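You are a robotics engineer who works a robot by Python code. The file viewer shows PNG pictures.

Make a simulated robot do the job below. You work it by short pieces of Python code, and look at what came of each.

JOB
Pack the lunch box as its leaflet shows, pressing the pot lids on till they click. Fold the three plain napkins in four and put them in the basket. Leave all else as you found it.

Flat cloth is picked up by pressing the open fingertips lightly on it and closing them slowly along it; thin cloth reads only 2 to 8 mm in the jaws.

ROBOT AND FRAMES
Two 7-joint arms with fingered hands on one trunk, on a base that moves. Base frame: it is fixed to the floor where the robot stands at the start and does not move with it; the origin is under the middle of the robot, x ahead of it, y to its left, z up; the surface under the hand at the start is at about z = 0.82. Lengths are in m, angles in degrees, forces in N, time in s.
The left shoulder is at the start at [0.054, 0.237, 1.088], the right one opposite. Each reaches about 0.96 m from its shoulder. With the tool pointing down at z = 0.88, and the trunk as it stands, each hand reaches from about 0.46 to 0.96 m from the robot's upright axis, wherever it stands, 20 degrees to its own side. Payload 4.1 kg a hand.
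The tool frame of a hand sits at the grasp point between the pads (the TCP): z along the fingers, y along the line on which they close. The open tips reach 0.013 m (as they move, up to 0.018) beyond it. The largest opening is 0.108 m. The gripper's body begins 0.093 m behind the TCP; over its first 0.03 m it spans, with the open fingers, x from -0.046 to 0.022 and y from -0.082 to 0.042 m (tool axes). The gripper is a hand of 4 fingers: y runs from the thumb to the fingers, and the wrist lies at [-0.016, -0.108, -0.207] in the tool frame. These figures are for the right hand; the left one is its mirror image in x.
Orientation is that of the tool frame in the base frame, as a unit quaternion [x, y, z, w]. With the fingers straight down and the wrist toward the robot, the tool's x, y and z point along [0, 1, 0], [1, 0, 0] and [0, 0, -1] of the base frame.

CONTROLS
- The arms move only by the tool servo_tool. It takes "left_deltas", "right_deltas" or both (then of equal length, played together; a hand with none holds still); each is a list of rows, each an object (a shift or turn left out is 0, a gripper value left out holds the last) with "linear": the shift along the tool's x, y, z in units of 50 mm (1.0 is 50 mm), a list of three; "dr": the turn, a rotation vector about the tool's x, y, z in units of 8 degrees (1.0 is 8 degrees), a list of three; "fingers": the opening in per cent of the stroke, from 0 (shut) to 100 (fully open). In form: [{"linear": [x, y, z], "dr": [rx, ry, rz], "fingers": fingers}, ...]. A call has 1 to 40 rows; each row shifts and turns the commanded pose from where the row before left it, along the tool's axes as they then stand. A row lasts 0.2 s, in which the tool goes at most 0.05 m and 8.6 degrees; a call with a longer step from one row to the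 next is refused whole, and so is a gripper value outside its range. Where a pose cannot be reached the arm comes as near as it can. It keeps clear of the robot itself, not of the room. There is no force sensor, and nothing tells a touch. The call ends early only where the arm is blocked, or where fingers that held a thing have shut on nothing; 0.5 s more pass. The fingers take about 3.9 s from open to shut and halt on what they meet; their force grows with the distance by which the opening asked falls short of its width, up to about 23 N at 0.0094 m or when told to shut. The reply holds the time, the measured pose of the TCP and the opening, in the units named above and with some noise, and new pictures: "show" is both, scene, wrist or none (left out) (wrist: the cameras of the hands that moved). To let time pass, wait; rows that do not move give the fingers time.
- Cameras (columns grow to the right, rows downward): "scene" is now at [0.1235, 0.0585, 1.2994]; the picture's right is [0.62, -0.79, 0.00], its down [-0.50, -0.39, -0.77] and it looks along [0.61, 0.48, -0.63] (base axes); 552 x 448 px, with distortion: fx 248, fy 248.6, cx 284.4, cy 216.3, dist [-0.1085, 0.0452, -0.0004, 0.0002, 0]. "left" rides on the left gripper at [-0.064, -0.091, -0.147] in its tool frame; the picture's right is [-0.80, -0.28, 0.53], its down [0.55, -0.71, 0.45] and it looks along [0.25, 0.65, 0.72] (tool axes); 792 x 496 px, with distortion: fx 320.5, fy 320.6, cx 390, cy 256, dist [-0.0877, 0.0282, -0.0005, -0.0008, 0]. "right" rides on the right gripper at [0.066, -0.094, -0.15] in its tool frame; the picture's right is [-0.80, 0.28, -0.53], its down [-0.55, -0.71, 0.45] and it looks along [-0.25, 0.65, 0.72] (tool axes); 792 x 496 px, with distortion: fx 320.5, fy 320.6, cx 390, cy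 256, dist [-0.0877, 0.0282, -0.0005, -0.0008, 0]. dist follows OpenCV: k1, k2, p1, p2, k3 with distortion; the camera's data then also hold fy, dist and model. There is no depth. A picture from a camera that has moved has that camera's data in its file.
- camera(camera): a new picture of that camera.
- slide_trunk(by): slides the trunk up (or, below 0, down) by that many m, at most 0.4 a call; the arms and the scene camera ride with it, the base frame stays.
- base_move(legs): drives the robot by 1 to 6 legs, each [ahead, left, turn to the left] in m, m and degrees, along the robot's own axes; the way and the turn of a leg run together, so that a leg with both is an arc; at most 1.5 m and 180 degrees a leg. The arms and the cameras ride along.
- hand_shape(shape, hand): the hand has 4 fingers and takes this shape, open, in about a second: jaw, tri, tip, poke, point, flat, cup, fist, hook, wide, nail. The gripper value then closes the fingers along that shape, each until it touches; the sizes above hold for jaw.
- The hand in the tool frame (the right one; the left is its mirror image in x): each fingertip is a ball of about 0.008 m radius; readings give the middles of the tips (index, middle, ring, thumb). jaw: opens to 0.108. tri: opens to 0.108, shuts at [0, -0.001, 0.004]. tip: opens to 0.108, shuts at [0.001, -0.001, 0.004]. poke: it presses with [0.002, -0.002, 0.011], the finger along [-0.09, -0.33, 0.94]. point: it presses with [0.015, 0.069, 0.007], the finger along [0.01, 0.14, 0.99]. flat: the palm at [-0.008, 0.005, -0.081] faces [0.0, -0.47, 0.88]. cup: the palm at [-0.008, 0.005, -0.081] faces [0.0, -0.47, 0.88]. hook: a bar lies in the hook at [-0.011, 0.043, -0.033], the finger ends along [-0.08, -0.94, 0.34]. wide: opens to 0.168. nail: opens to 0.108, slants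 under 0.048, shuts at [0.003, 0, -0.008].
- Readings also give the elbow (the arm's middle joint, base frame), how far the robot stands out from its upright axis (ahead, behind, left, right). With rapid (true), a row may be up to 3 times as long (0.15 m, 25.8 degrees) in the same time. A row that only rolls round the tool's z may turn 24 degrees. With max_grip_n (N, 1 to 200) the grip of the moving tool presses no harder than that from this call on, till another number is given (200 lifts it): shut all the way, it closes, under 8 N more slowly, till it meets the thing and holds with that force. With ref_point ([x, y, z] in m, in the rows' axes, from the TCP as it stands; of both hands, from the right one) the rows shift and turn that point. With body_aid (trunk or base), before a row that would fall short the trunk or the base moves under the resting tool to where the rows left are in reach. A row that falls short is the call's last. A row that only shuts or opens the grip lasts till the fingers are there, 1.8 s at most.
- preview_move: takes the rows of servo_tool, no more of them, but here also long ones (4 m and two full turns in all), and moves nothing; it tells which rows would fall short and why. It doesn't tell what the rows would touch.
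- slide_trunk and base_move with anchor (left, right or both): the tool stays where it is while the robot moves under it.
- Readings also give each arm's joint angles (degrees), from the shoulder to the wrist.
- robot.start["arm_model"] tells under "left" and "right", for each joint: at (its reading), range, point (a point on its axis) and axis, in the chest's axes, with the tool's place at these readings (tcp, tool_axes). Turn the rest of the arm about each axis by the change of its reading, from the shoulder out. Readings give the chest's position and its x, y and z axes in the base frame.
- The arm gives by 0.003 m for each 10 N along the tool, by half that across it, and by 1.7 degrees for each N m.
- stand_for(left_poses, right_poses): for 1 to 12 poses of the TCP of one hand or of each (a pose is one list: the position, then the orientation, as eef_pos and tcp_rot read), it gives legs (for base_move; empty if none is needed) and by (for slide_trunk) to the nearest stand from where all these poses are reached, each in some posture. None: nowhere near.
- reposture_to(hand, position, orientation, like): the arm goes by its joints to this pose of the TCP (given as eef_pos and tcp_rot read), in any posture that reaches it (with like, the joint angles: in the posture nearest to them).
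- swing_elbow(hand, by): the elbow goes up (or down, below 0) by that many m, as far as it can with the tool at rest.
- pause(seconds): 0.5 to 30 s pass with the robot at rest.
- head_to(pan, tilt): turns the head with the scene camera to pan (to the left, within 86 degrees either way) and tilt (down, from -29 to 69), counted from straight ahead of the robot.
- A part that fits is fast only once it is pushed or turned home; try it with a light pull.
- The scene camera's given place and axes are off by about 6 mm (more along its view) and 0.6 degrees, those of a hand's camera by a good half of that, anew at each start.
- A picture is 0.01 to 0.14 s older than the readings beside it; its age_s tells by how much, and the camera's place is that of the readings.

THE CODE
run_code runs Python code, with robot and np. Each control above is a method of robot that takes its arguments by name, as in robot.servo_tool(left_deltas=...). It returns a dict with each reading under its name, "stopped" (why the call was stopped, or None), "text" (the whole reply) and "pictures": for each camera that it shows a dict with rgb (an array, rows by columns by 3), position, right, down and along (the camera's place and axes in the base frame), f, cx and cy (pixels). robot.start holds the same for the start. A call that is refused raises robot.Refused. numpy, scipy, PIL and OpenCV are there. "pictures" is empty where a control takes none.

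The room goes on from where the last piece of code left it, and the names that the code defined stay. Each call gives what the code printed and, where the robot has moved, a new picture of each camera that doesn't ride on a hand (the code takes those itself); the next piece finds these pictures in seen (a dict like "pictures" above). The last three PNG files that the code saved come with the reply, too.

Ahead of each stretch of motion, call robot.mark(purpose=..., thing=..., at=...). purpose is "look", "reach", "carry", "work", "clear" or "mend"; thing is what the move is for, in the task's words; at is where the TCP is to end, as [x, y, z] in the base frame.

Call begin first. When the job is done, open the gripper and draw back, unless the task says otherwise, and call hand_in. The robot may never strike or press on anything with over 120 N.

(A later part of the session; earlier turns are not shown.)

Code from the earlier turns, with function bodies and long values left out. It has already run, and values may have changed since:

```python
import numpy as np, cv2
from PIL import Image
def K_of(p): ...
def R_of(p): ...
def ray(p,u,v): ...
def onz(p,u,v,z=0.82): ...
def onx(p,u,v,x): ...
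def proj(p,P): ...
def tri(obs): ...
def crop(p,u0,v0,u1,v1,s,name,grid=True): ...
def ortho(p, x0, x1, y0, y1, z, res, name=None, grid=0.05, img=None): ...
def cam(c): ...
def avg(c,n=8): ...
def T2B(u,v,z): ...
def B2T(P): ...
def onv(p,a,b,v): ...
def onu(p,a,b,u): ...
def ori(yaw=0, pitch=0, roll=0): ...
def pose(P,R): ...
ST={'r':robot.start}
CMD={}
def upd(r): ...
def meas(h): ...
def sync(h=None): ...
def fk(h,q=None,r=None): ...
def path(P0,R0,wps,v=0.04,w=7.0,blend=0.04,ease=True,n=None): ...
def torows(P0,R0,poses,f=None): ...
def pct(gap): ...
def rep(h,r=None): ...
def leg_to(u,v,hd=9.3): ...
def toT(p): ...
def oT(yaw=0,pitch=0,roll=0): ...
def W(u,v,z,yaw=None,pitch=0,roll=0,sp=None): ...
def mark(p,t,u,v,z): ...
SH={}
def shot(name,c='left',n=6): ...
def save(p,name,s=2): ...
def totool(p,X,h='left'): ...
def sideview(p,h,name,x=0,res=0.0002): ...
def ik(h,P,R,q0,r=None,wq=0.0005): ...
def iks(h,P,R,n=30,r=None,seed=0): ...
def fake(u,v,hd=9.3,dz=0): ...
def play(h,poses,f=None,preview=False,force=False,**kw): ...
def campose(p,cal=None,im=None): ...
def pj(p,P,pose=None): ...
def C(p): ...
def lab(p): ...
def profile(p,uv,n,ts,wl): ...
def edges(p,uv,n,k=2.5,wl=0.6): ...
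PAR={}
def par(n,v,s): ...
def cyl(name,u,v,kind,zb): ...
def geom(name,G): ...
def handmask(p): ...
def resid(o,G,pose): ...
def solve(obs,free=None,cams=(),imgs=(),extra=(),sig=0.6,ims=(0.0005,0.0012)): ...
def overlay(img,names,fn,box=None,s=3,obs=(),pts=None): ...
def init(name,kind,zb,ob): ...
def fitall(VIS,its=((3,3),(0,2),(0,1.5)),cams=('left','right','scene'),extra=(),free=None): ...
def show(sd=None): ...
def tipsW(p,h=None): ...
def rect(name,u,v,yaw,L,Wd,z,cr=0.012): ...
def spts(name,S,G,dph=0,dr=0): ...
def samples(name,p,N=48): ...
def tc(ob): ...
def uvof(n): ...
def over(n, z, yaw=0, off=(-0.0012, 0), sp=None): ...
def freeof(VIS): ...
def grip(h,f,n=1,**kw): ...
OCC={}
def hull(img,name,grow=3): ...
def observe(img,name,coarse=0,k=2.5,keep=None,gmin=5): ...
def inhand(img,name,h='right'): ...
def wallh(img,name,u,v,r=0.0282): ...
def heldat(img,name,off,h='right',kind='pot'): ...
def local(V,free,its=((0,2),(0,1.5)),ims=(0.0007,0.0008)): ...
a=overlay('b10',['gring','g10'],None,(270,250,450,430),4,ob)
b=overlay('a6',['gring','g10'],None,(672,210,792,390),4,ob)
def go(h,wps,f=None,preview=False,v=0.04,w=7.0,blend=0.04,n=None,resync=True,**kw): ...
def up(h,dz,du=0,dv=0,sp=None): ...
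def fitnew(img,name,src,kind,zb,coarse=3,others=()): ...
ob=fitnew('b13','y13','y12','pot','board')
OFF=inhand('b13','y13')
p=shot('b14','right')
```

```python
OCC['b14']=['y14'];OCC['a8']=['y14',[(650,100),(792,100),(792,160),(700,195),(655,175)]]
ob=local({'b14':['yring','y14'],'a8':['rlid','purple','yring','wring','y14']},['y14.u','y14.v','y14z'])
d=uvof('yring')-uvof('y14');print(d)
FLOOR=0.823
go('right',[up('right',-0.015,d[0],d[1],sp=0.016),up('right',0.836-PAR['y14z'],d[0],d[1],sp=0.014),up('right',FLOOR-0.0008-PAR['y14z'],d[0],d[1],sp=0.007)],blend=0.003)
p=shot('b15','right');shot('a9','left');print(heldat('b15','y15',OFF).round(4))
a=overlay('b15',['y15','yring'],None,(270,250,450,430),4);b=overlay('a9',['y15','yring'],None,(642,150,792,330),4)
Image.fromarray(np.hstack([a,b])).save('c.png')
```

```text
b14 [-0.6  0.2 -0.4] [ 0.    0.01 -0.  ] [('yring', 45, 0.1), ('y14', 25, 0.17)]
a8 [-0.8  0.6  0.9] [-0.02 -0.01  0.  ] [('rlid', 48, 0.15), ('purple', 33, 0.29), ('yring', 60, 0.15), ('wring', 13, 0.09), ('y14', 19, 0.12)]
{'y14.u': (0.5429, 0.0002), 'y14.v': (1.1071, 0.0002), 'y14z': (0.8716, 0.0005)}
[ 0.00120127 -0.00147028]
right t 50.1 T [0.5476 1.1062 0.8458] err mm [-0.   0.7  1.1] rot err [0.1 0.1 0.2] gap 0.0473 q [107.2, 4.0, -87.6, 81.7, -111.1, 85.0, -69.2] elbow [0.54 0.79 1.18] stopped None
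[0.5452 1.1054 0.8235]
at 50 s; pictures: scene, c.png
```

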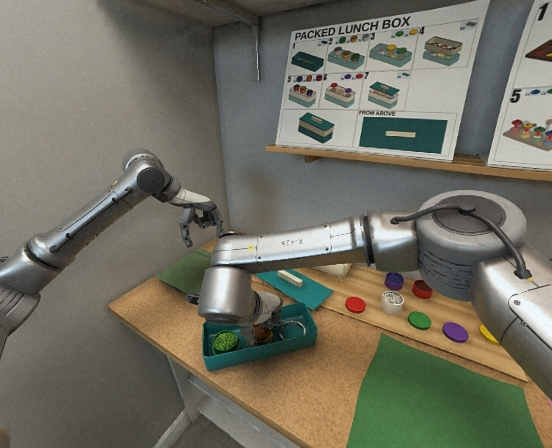

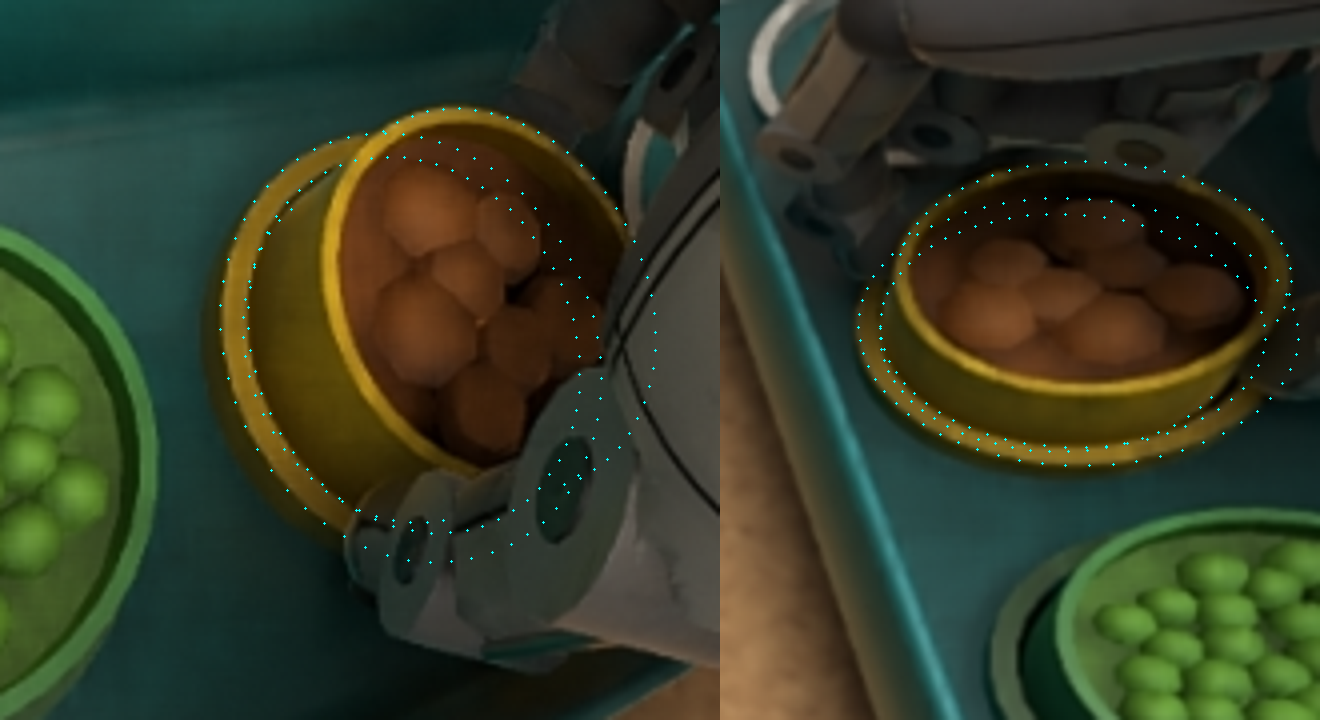

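```python
mark('clear','yellow pot',0.547,1.106,0.90)
grip('right',pct(0.061))
mark('reach','white pot',*uvof('white'),0.855)
go('right',[up('right',0.065,sp=0.022),W(0.775,0.875,0.912,0),over('white',0.884,off=(-0.0005,-0.001),sp=0.025)],blend=0.02,v=0.045)
p=shot('b16','right');shot('a10','left')
ob=fitnew('b16','w16','white','big','board');print(uvof('white'))
overlay('b16',['w16','purple','rlid'],'r.png',(0,100,560,496),2,ob,pts=tipsW(p))
overlay('a10',['g10','y15','wring'],'c.png',(592,100,792,400),3)
```

```text
right t 51.6 T [0.5475 1.1063 0.8456] err mm [-0.1  0.8  0.9] rot err [0.1 0.1 0.2] gap 0.0642 q [107.2, 3.9, -87.6, 81.7, -111.1, 85.0, -69.2] elbow [0.54 0.79 1.18] stopped None
[[-0.0003, 0.0379, 0.0049], [-0.0096, -0.0038, -0.0521], [-0.0269, -0.0085, -0.0609], [-0.0036, -0.0393, 0.0029]]
right t 54.9 T [0.7973 0.854  0.8841] err mm [ 0.9 -0.1  0.1] rot err [-0.1  0.1  0.2] gap 0.064 q [97.7, 43.2, -90.6, 85.7, -111.9, 68.1, -100.0] elbow [0.59 0.53 1.19] stopped None
b16 [ 0. -0.  0.] [-0. -0.  0.] [('w16', 35, 0.08)]
{'w16.u': (0.7951, 0.0001), 'w16.v': (0.8542, 0.0002)}
[0.79534213 0.85361331]
at 55 s; pictures: scene, r.png, c.png
```

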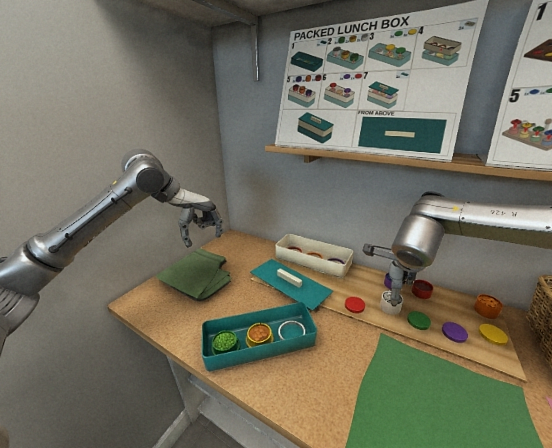

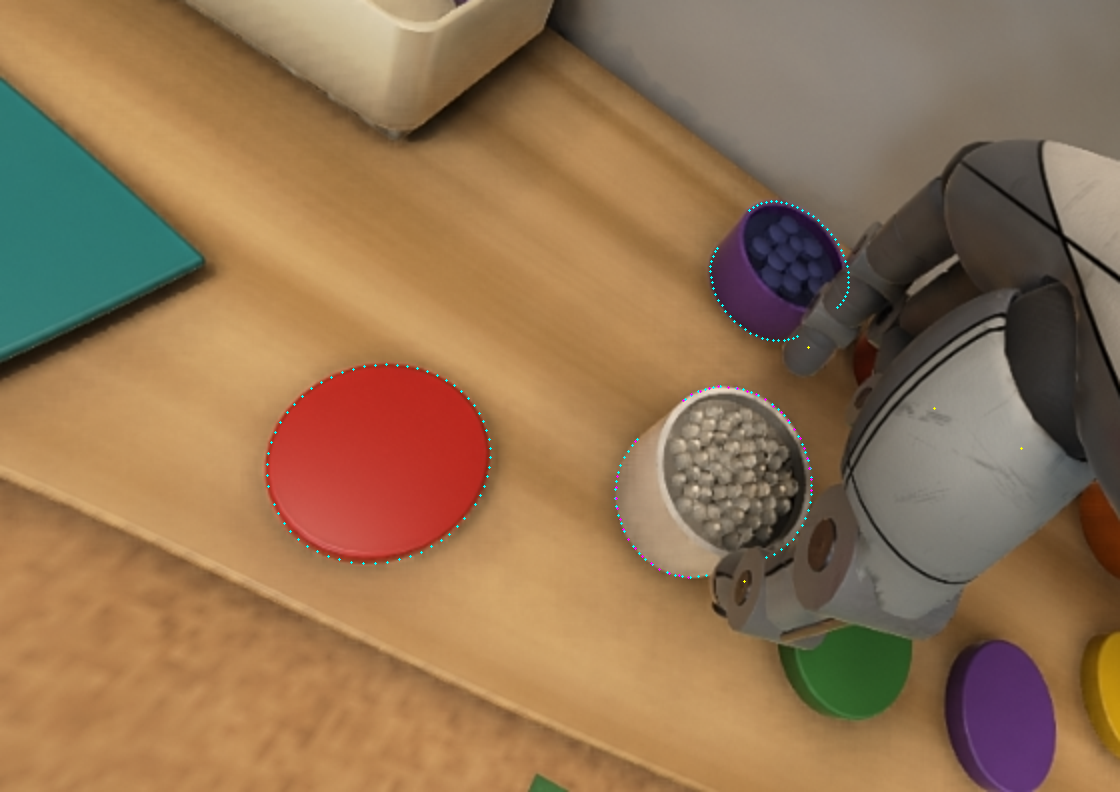

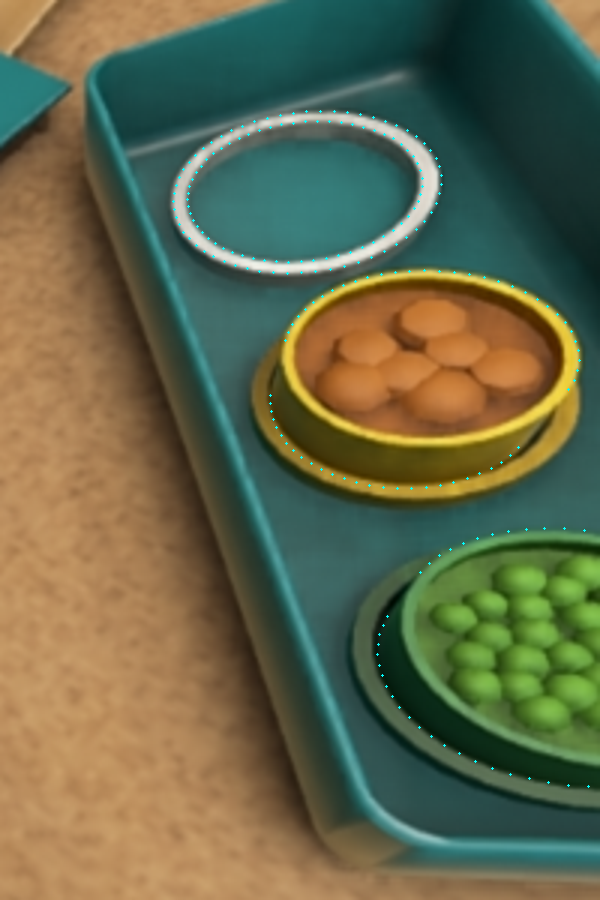

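```python
go('right',[over('w16',0.8555,off=(-0.0005,-0.0015))],v=0.013)
grip('right',0,max_grip_n=8)
shot('b17','right');ob=fitnew('b17','w17','w16','big','board');OFF=inhand('b17','w17');print(OFF.round(4))
mark('carry','white pot',*uvof('wring'),0.853)
go('right',[up('right',0.06,-0.01,0.01,sp=0.022),W(0.63,1.02,0.917,2),over('wring',0.903,2,off=OFF[:2],sp=0.03)],v=0.045,blend=0.025)
p=shot('b18','right');shot('a11','left');print(heldat('b18','w18',OFF,kind='big').round(4))
OCC['b18']=['w18'];OCC['a11']=['w18']
ob=local({'b18':['wring','w18'],'a11':['purple','wring','w18']},['w18.u','w18.v','w18z'])
d=uvof('wring')-uvof('w18');print(d)
overlay('b18',['w18','wring','y15'],'r.png',(100,200,460,450),3,ob);overlay('a11',['w18','wring','y15'],'l.png',(592,50,792,300),4,ob)
```

```text
right t 56.2 T [0.7965 0.855  0.856 ] err mm [-0.1  0.4  0.5] rot err [ 0.  -0.2  0.2] gap 0.064 q [95.7, 42.0, -91.6, 86.0, -114.8, 66.7, -97.5] elbow [0.6  0.53 1.18] stopped None
right t 57.7 T [0.7966 0.8549 0.8558] err mm [-0.   0.2  0.3] rot err [ 0.  -0.2  0.2] gap 0.0482 q [95.7, 42.1, -91.6, 86.0, -114.7, 66.7, -97.5] elbow [0.6  0.53 1.18] stopped None
[[0.0, 0.029, 0.004], [-0.0095, -0.0043, -0.057], [-0.0271, -0.0074, -0.0656], [-0.0029, -0.0357, 0.0032]]
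b17 [ 0.  0. -0.] [-0.  0.  0.] [('w17', 18, 0.07)]
{'w17.u': (0.7941, 0.0002), 'w17.v': (0.8541, 0.0002)}
[-0.0008 -0.0026  0.0303]
right t 60.2 T [0.6025 1.0522 0.9025] err mm [ 0.7  0.9 -0.5] rot err [-0.3 -0.  -0.3] gap 0.0482 q [108.3, 16.2, -85.9, 87.4, -108.7, 84.6, -76.1] elbow [0.57 0.72 1.21] stopped None
[0.5998 1.0511 0.8722]
b18 [ 0.2 -0.2 -0.1] [-0.   -0.01 -0.  ] [('wring', 47, 0.12), ('w18', 22, 0.21)]
a11 [-0.6  0.8  0.4] [-0.   -0.01  0.  ] [('purple', 33, 0.18), ('wring', 66, 0.1), ('w18', 48, 0.13)]
{'w18.u': (0.6003, 0.0002), 'w18.v': (1.0513, 0.0002), 'w18z': (0.8722, 0.0003)}
[-0.00113449 -0.00091908]
at 60 s; pictures: scene, r.png, l.png
```

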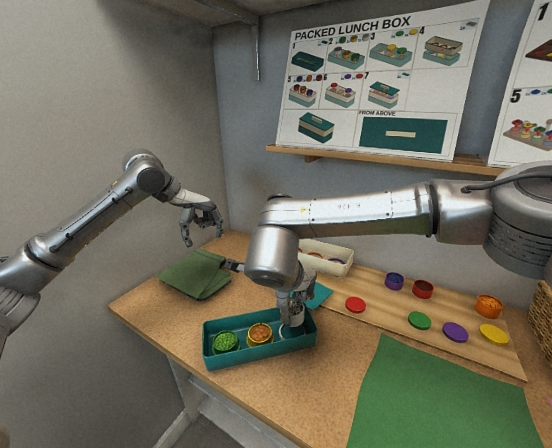

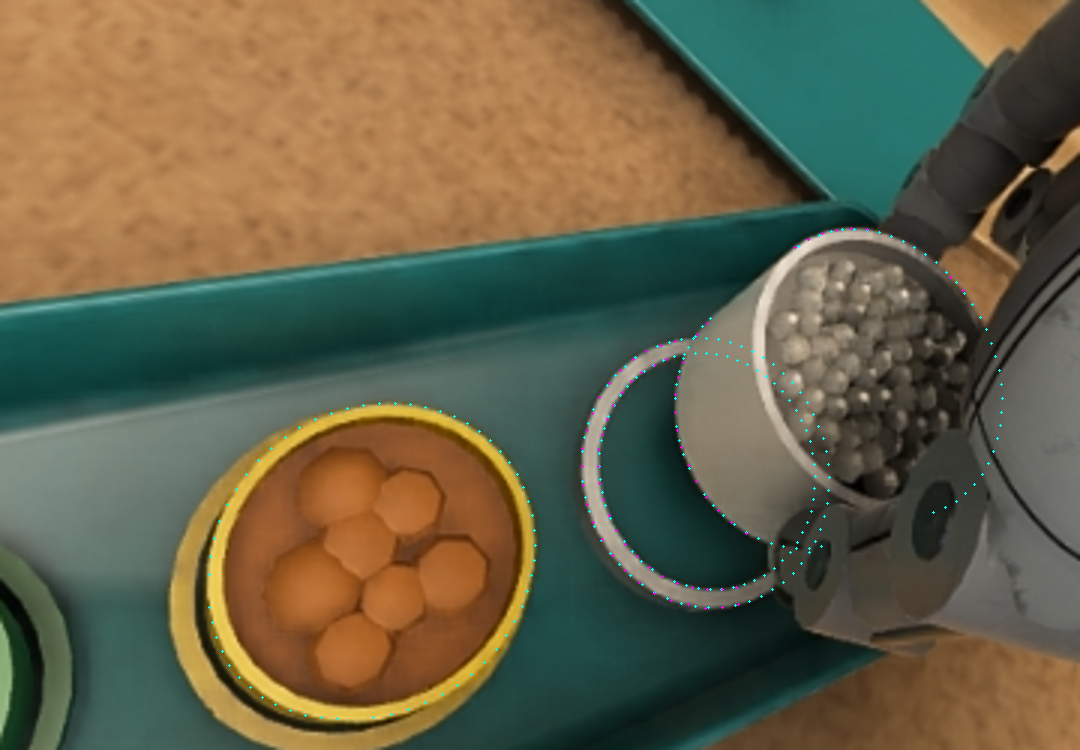

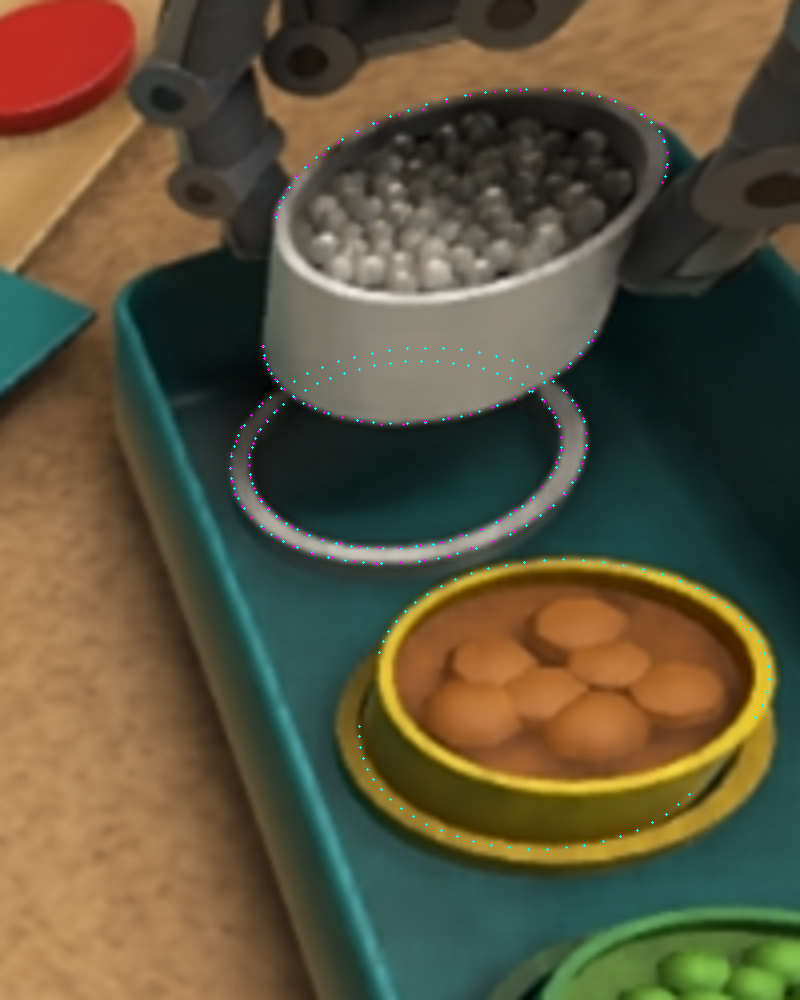

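```python
go('right',[up('right',-0.015,d[0],d[1],sp=0.016),up('right',0.836-PAR['w18z'],d[0],d[1],sp=0.014),up('right',FLOOR-0.0008-PAR['w18z'],d[0],d[1],sp=0.007)],blend=0.003)
p=shot('b19','right');shot('a12','left');print(heldat('b19','w19',OFF,kind='big').round(4))
a=overlay('b19',['w19','wring'],None,(270,250,450,430),4);b=overlay('a12',['w19','wring'],None,(622,70,792,250),4)
Image.fromarray(np.hstack([a,b])).save('c.png')
crop(SH['b1'],40,40,200,190,8,'d.png')
```

```text
right t 61.9 T [0.6012 1.051  0.8533] err mm [-0.1 -0.3  0.8] rot err [0.2 0.  0.1] gap 0.0483 q [105.0, 13.9, -88.9, 87.5, -112.4, 82.4, -72.9] elbow [0.57 0.73 1.19] stopped None
[0.5986 1.05   0.823 ]
at 62 s; pictures: scene, c.png, d.png
```

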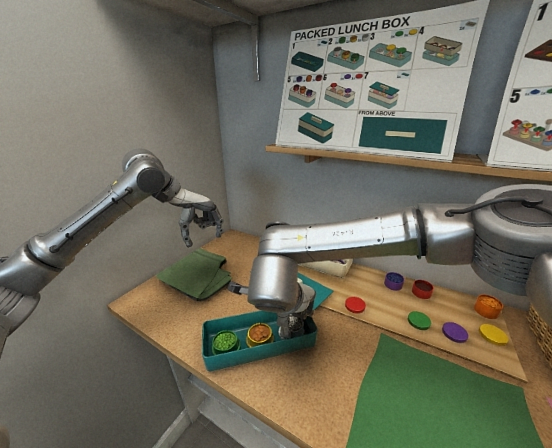

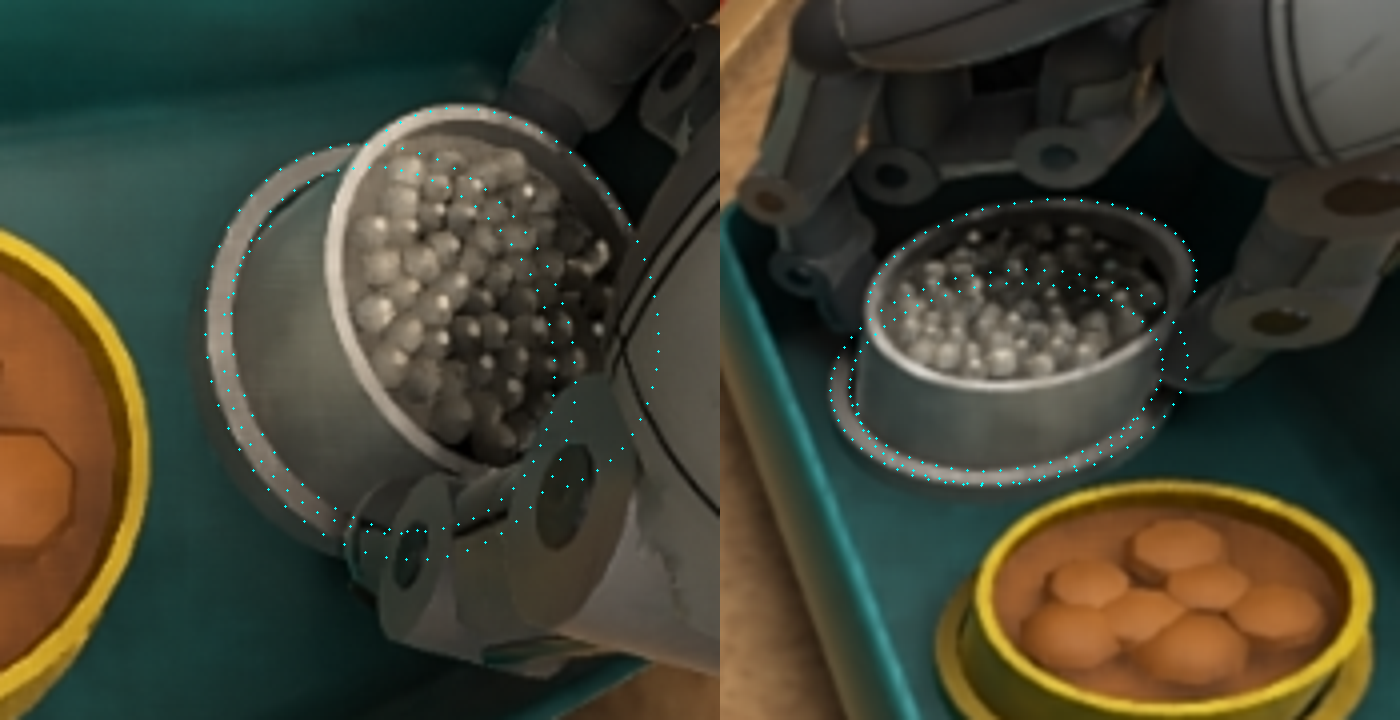

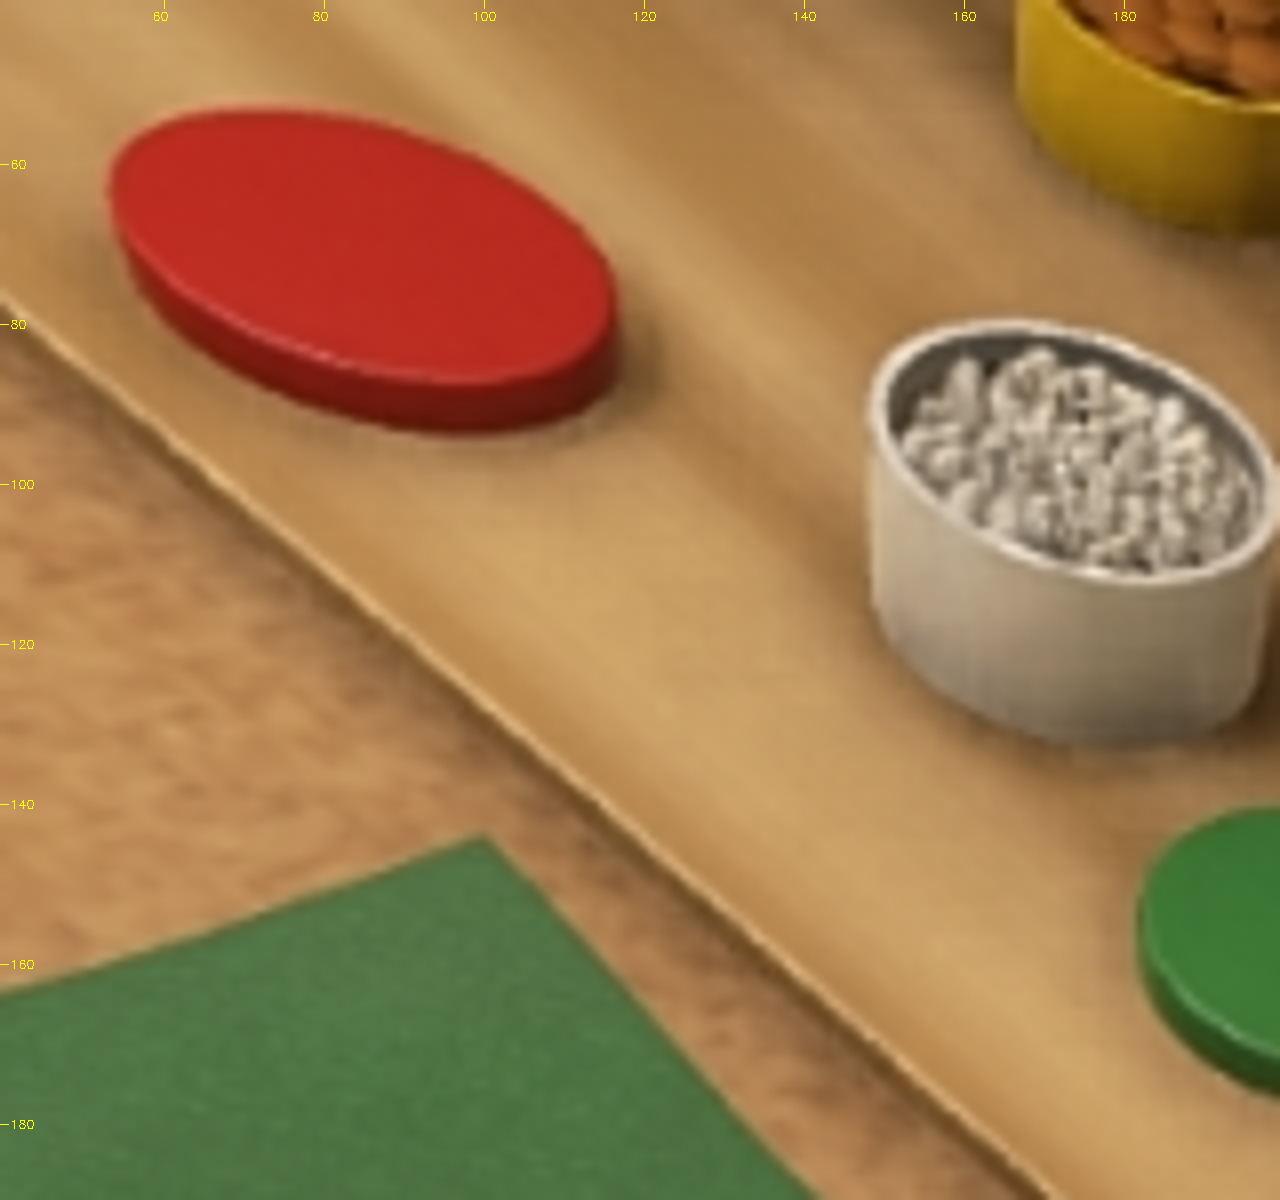

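```python
mark('clear','white pot',0.601,1.051,0.90)
grip('right',pct(0.061))
mark('reach','green lid',*uvof('glid'),0.837)
go('right',[up('right',0.055,sp=0.022),W(0.755,0.81,0.90,0),over('glid',0.862,off=(-0.0005,-0.0015),sp=0.03)],blend=0.02,v=0.045)
p=shot('b20','right');shot('a13','left');shot('s8','scene')
ob=fitnew('b20','gl20','glid','lid','board');print(uvof('glid'))
overlay('b20',['gl20','purple','red'],'r.png',(150,100,560,496),3,ob,pts=tipsW(p))
overlay('a13',['g10','y15','w19'],'c.png',(592,100,792,400),3)
```

```text
right t 63.4 T [0.6012 1.0512 0.8527] err mm [-0.1 -0.1  0.2] rot err [0.1 0.1 0.1] gap 0.0634 q [105.0, 13.9, -88.9, 87.5, -112.3, 82.4, -72.9] elbow [0.57 0.73 1.18] stopped None
[[0.0005, 0.0386, 0.004], [-0.009, -0.0048, -0.0517], [-0.027, -0.0067, -0.0612], [-0.0042, -0.0385, 0.0032]]
right t 66.9 T [0.7793 0.7818 0.8615] err mm [ 0.7  0.5 -0.5] rot err [ 0.3 -0.3  0. ] gap 0.0633 q [95.1, 53.0, -92.6, 96.7, -116.0, 65.3, -96.8] elbow [0.58 0.47 1.19] stopped None
b20 [-0. -0. -0.] [ 0.  0. -0.] [('gl20', 35, 0.11)]
{'gl20.u': (0.7775, 0.0001), 'gl20.v': (0.782, 0.0002)}
[0.77712154 0.78086943]
at 67 s; pictures: scene, r.png, c.png
```

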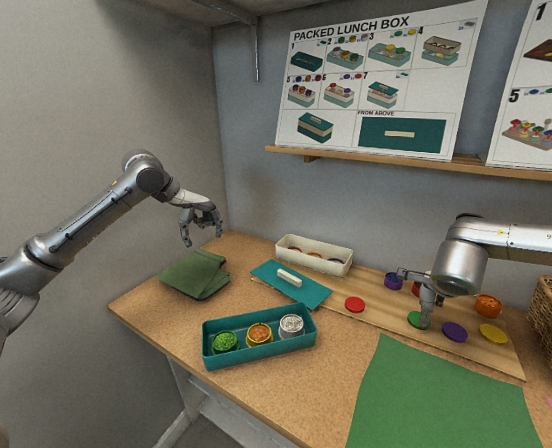

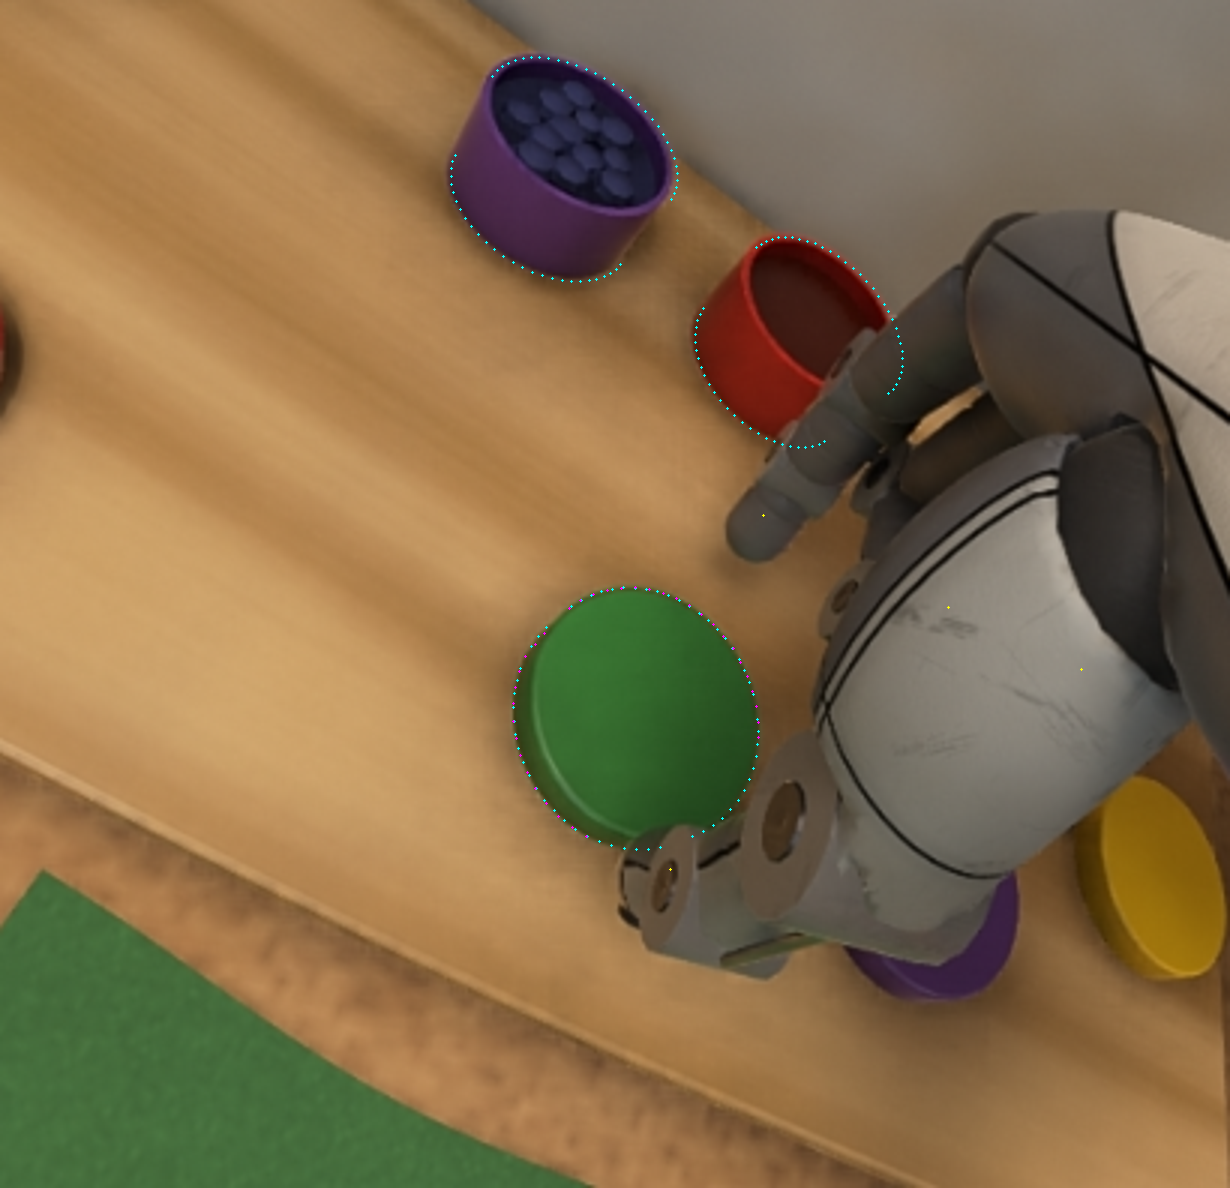

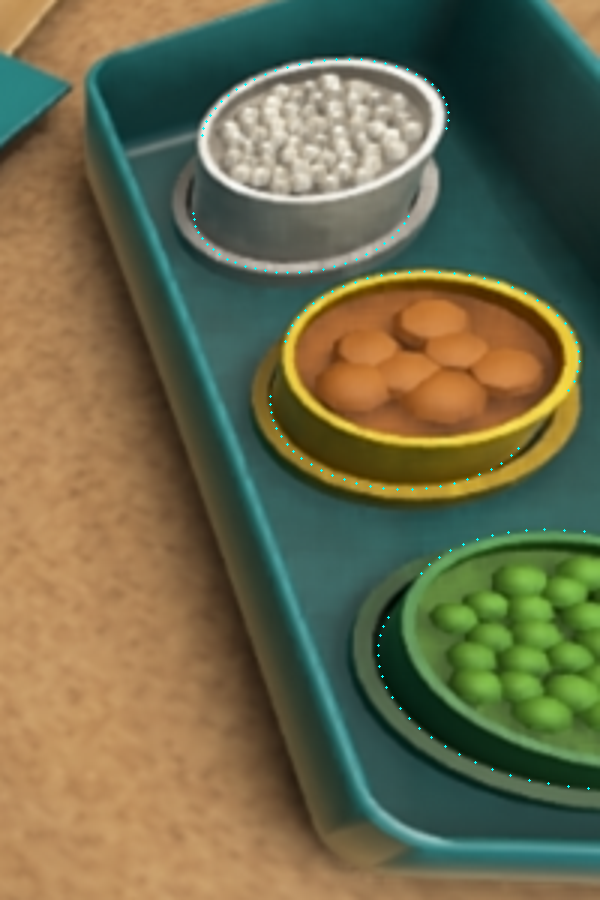

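```python
go('right',[over('gl20',0.8360,off=(-0.0005,-0.0015))],v=0.010)
print(ST['r']['right_fingertips'])
grip('right',0,max_grip_n=8)
p=shot('b21','right');ob=fitnew('b21','gl21','gl20','lid','board');OFF=inhand('b21','gl21');print(OFF.round(4))
mark('carry','green lid',*uvof('gring'),0.861)
go('right',[up('right',0.04,sp=0.015),W(0.74,0.84,0.905,0)],v=0.04,blend=0.02)
q=shot('b22','right');print(heldat('b22','gl22',OFF,kind='lid').round(4),q['right_tips'].tolist())
a=overlay('b21',['gl21'],None,(300,240,460,430),4,pts=tipsW(p));b=overlay('b22',['gl22'],None,(300,240,460,430),4,pts=tipsW(q))
Image.fromarray(np.hstack([a,b])).save('c.png')
```

```text
right t 68.2 T [0.7783 0.7835 0.8406] err mm [-0.6  1.   4.6] rot err [ 0.1 -0.1  0. ] gap 0.0629 q [93.4, 51.7, -93.2, 96.1, -117.8, 64.6, -95.5] elbow [0.58 0.47 1.18] stopped None
[[0.0003, 0.0389, 0.0037], [-0.0092, -0.004, -0.0507], [-0.0276, -0.0078, -0.0601], [-0.0042, -0.0385, 0.0032]]
right t 69.2 T [0.7786 0.7836 0.8406] err mm [-0.4  1.1  4.6] rot err [ 0.2 -0.1  0.1] gap 0.0522 q [93.4, 51.7, -93.1, 96.0, -117.7, 64.5, -95.6] elbow [0.58 0.47 1.18] stopped None
[[0.0004, 0.0303, 0.0035], [-0.0086, -0.0041, -0.0562], [-0.0264, -0.0071, -0.0639], [-0.003, -0.0344, 0.0025]]
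b21 [ 0.  0. -0.] [ 0.  0. -0.] [('gl21', 30, 0.1)]
{'gl21.u': (0.7772, 0.0001), 'gl21.v': (0.782, 0.0002)}
[-0.0017 -0.0014  0.0151]
right t 70.9 T [0.7406 0.8396 0.8998] err mm [ 0.6 -0.4 -5.2] rot err [-0.4  0.5  0. ] gap 0.0473 q [99.9, 47.3, -89.9, 98.0, -112.0, 73.0, -92.7] elbow [0.58 0.51 1.21] stopped None
[0.7391 0.8379 0.8847] [[-0.0001, 0.0302, 0.0046], [-0.0094, -0.0031, -0.0636], [-0.027, -0.0046, -0.0703], [-0.0026, -0.0331, 0.0028]]
at 71 s; pictures: scene, c.png
```

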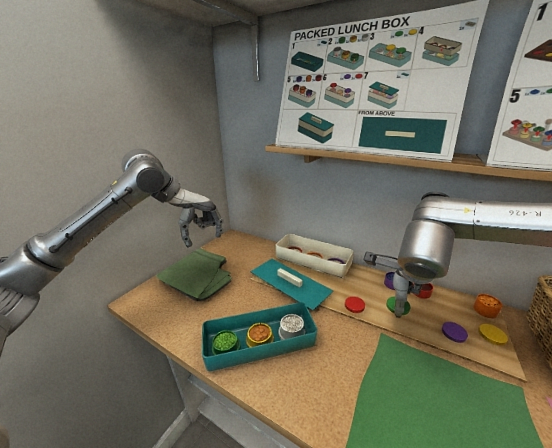

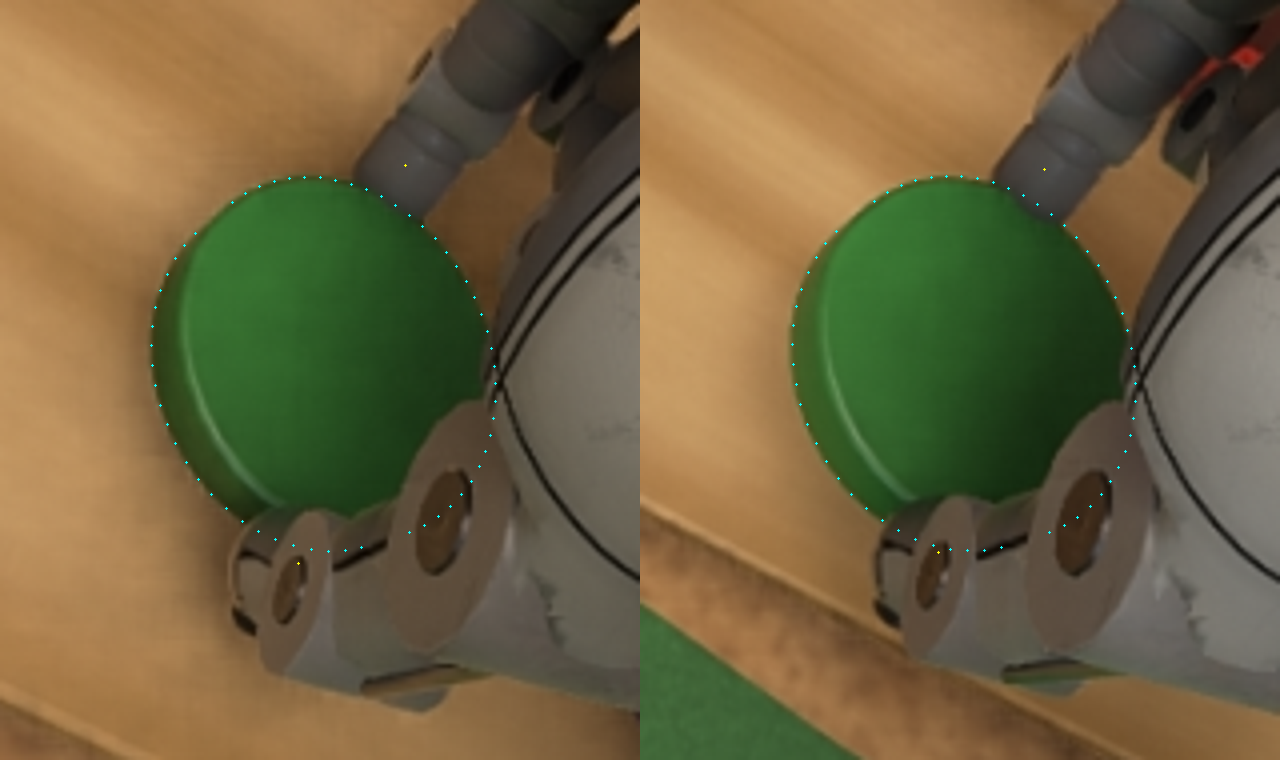

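```python
par('rim.r',0.0268,0.001);par('rim.ri',0.0242,0.001);par('rim.h',0.0003,1e-5)
par('rimz',0.8495,0.002);par('rimzw',0.8575,0.002)
cyl('grim',*uvof('g10'),'rim','rimz');cyl('yrim',*uvof('y15'),'rim','rimz');cyl('wrim',*uvof('w19'),'rim','rimzw')
mark('carry','green lid',*uvof('gring'),0.865)
go('right',[W(0.575,1.055,0.905,2)],v=0.045)
shot('b23','right')
go('right',[over('grim',0.891,2,off=OFF[:2])],v=0.04)
p=shot('b24','right');shot('a14','left');print(heldat('b24','gl24',OFF,kind='lid').round(4))
OCC['b24']=['gl24'];OCC['a14']=['gl24',[(690,220),(792,120),(792,262),(720,280)]];OCC['b23']=[[(335,280),(430,270),(430,380),(335,380)]]
V={'b11':['grim','yring','wring'],'b14':['grim','yring'],'b18':['yrim','wring'],'b23':['grim','yrim'],'a13':['grim','yrim','wrim','rlid','purple'],'b24':['grim','gl24'],'a14':['grim','wrim','rlid','purple','gl24']}
ob=local(V,['rim.r','rim.ri','rimz','rimzw']+[n+k for n in('grim','yrim','wrim','gl24') for k in('.u','.v')]+['gl24z'])
print(uvof('grim')-uvof('gl24'))
overlay('b23',['grim','yrim','wrim'],'r.png',(0,200,460,496),3,ob)
a=overlay('b24',['grim','gl24'],None,(270,250,450,430),4,ob);b=overlay('a14',['grim','gl24'],None,(672,210,792,390),4,ob)
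Image.fromarray(np.hstack([a,b])).save('c.png')
```

```text
right t 72.8 T [0.5756 1.0558 0.9044] err mm [ 0.6  0.8 -0.6] rot err [ 0.  -0.2 -0.3] gap 0.0471 q [108.7, 14.9, -84.4, 90.0, -108.8, 87.1, -72.6] elbow [0.56 0.73 1.21] stopped None
right t 74.7 T [0.4911 1.1616 0.8909] err mm [ 0.3 -0.4 -0.1] rot err [ 0.  -0.2 -0.3] gap 0.047 q [103.1, -5.6, -71.0, 74.8, -120.5, 100.4, -74.6] elbow [0.51 0.84 1.14] stopped None
[0.4897 1.1599 0.8758]
b11 [0.1 0.  0.6] [ 0.   -0.01  0.01] [('grim', 96, 0.11), ('yring', 96, 0.1), ('wring', 96, 0.11)]
b14 [-0.7  0.2 -0.2] [ 0.01  0.01 -0.  ] [('grim', 95, 0.12), ('yring', 45, 0.11)]
b18 [ 0.1 -0.2  0.3] [-0. -0.  0.] [('yrim', 93, 0.08), ('wring', 47, 0.1)]
b23 [-0.1  0.3 -0. ] [-0.   -0.   -0.01] [('grim', 81, 0.16), ('yrim', 93, 0.09)]
a13 [-0.7 -0.1  0.7] [-0.02 -0.    0.02] [('grim', 44, 0.09), ('yrim', 95, 0.19), ('wrim', 96, 0.15), ('rlid', 48, 0.18), ('purple', 34, 0.3)]
b24 [ 0.1 -0.2  0. ] [-0. -0. -0.] [('grim', 25, 0.12), ('gl24', 21, 0.13)]
a14 [-0.4  0.2  0.5] [-0.02 -0.01 -0.06] [('grim', 22, 0.19), ('wrim', 95, 0.12), ('rlid', 48, 0.31), ('purple', 34, 0.18), ('gl24', 5, 0.55)]
{'rim.r': (0.027, 0.0), 'rim.ri': (0.0248, 0.0), 'rimz': (0.8505, 0.0003), 'rimzw': (0.859, 0.0007), 'grim.u': (0.4886, 0.0001), 'grim.v': (1.1609, 0.0001), 'yrim.u': (0.5446, 0.0001), 'yrim.v': (1.1054, 0.0001), 'wrim.u': (0.5985, 0.0003), 'wrim.v': (1.0508, 0.0006), 'gl24.u': (0.4892, 0.0003), 'gl24.v': (1.1603, 0.0003), 'gl24z': (0.8761, 0.0007)}
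[-0.00063955  0.00063478]
at 75 s; pictures: scene, r.png, c.png
```

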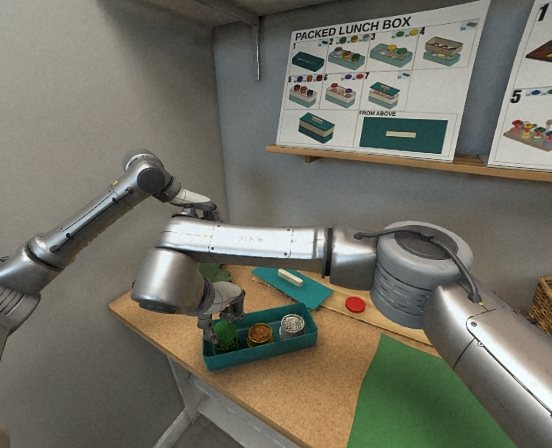

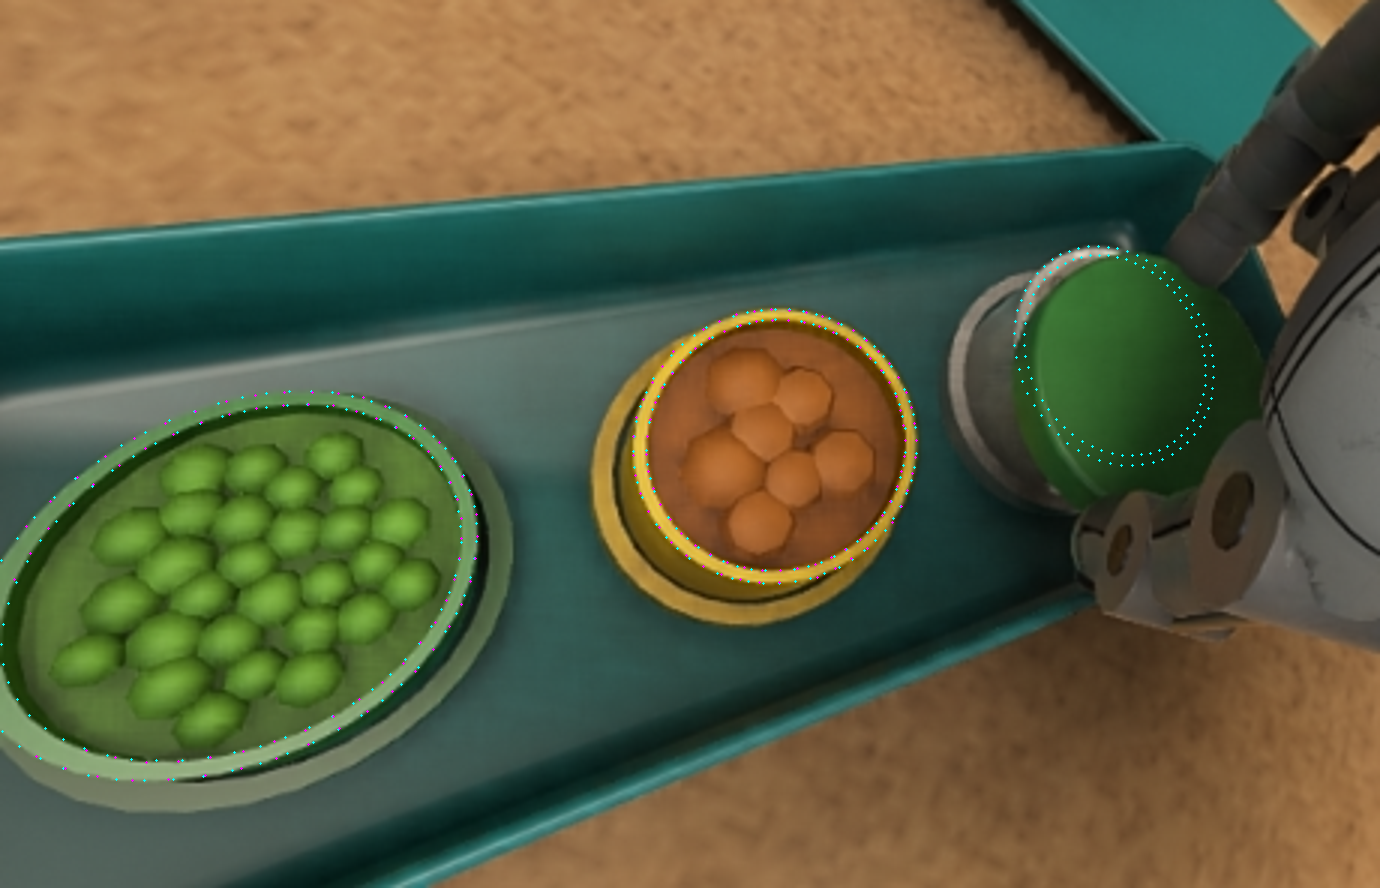

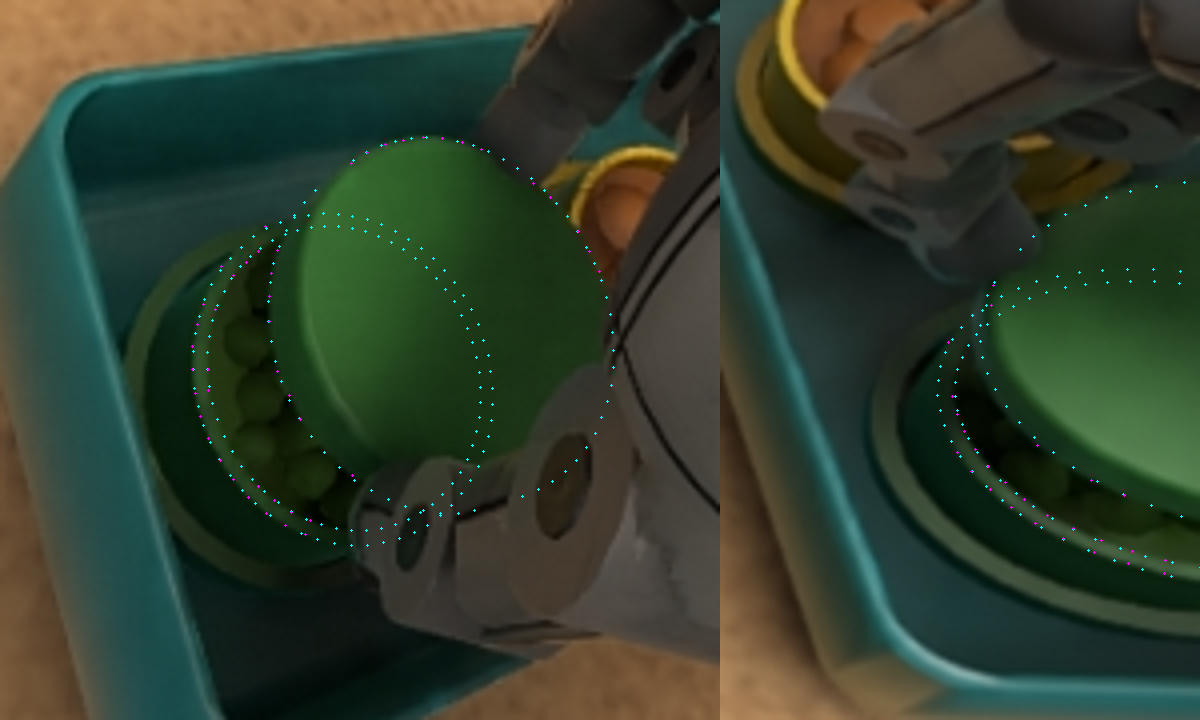

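```python
d=uvof('grim')-uvof('gl24')
go('right',[up('right',-0.012,d[0],d[1],sp=0.012),up('right',0.8508-0.001-PAR['gl24z'],d[0],d[1],sp=0.007)],blend=0.003)
print(ST['r']['text'])
p=shot('b25','right');shot('a15','left');print(heldat('b25','gl25',OFF,kind='lid').round(4))
a=overlay('b25',['gl25'],None,(270,250,450,430),4);b=overlay('a15',['gl25'],None,(672,210,792,390),4)
Image.fromarray(np.hstack([a,b])).save('c.png')
```

```text
right t 76.0 T [0.4904 1.1621 0.867 ] err mm [ 0.  -0.1  2.4] rot err [-0.  -0.   0.2] gap 0.0481 q [103.3, -6.1, -74.4, 74.4, -119.4, 97.4, -73.0] elbow [0.51 0.84 1.13] stopped None
time_s: 76.0
left_eef_pos: [0.401, 1.4142, 0.9995]
left_tcp_rot: [0.77, 0.638, -0.001, -0.001]
left_finger_gap: 0.0663
left_shape: tip
left_fingertips: [[0.0006, 0.0408, 0.0043], [0.0106, -0.0042, -0.0501], [0.0262, -0.0075, -0.0598], [0.0036, -0.0405, 0.0033]]
left_joint angles: [39.0, 74.3, -8.4, 108.5, 86.2, -83.6, 5.6]
left_elbow: [-0.003, 1.438, 1.039]
right_eef_pos: [0.2962, 1.2261, 0.867]
right_tcp_rot: [0.634, 0.773, 0.001, 0.001]
right_finger_gap: 0.0481
right_shape: tip
right_fingertips: [[-0.001, 0.0291, 0.0033], [-0.0094, -0.0031, -0.0636], [-0.027, -0.0046, -0.0703], [-0.0028, -0.0341, 0.0028]]
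right_joint angles: [103.3, -6.1, -74.4, 74.4, -119.4, 97.4, -73.0]
right_elbow: [0.37, 0.91, 1.133]
right joints allow a turn about the tool's z of: [0.0, -80.0]
trunk travel left (down, up): [-0.587, 0.353]
robot x, y, heading: [-0.0391, 0.8035, 18.9]
stands out: [0.67, 0.29, 0.67, 0.32]
chest position: [-0.0362, 0.8094, 1.078]
chest axes: [[0.9446, 0.3282, -0.0033], [-0.3282, 0.9446, -0.0028], [0.0021, 0.0037, 1.0]]
head pan, tilt: [20.1, 24.0]
[0.4891 1.1604 0.8519]
at 76 s; pictures: scene, c.png
```

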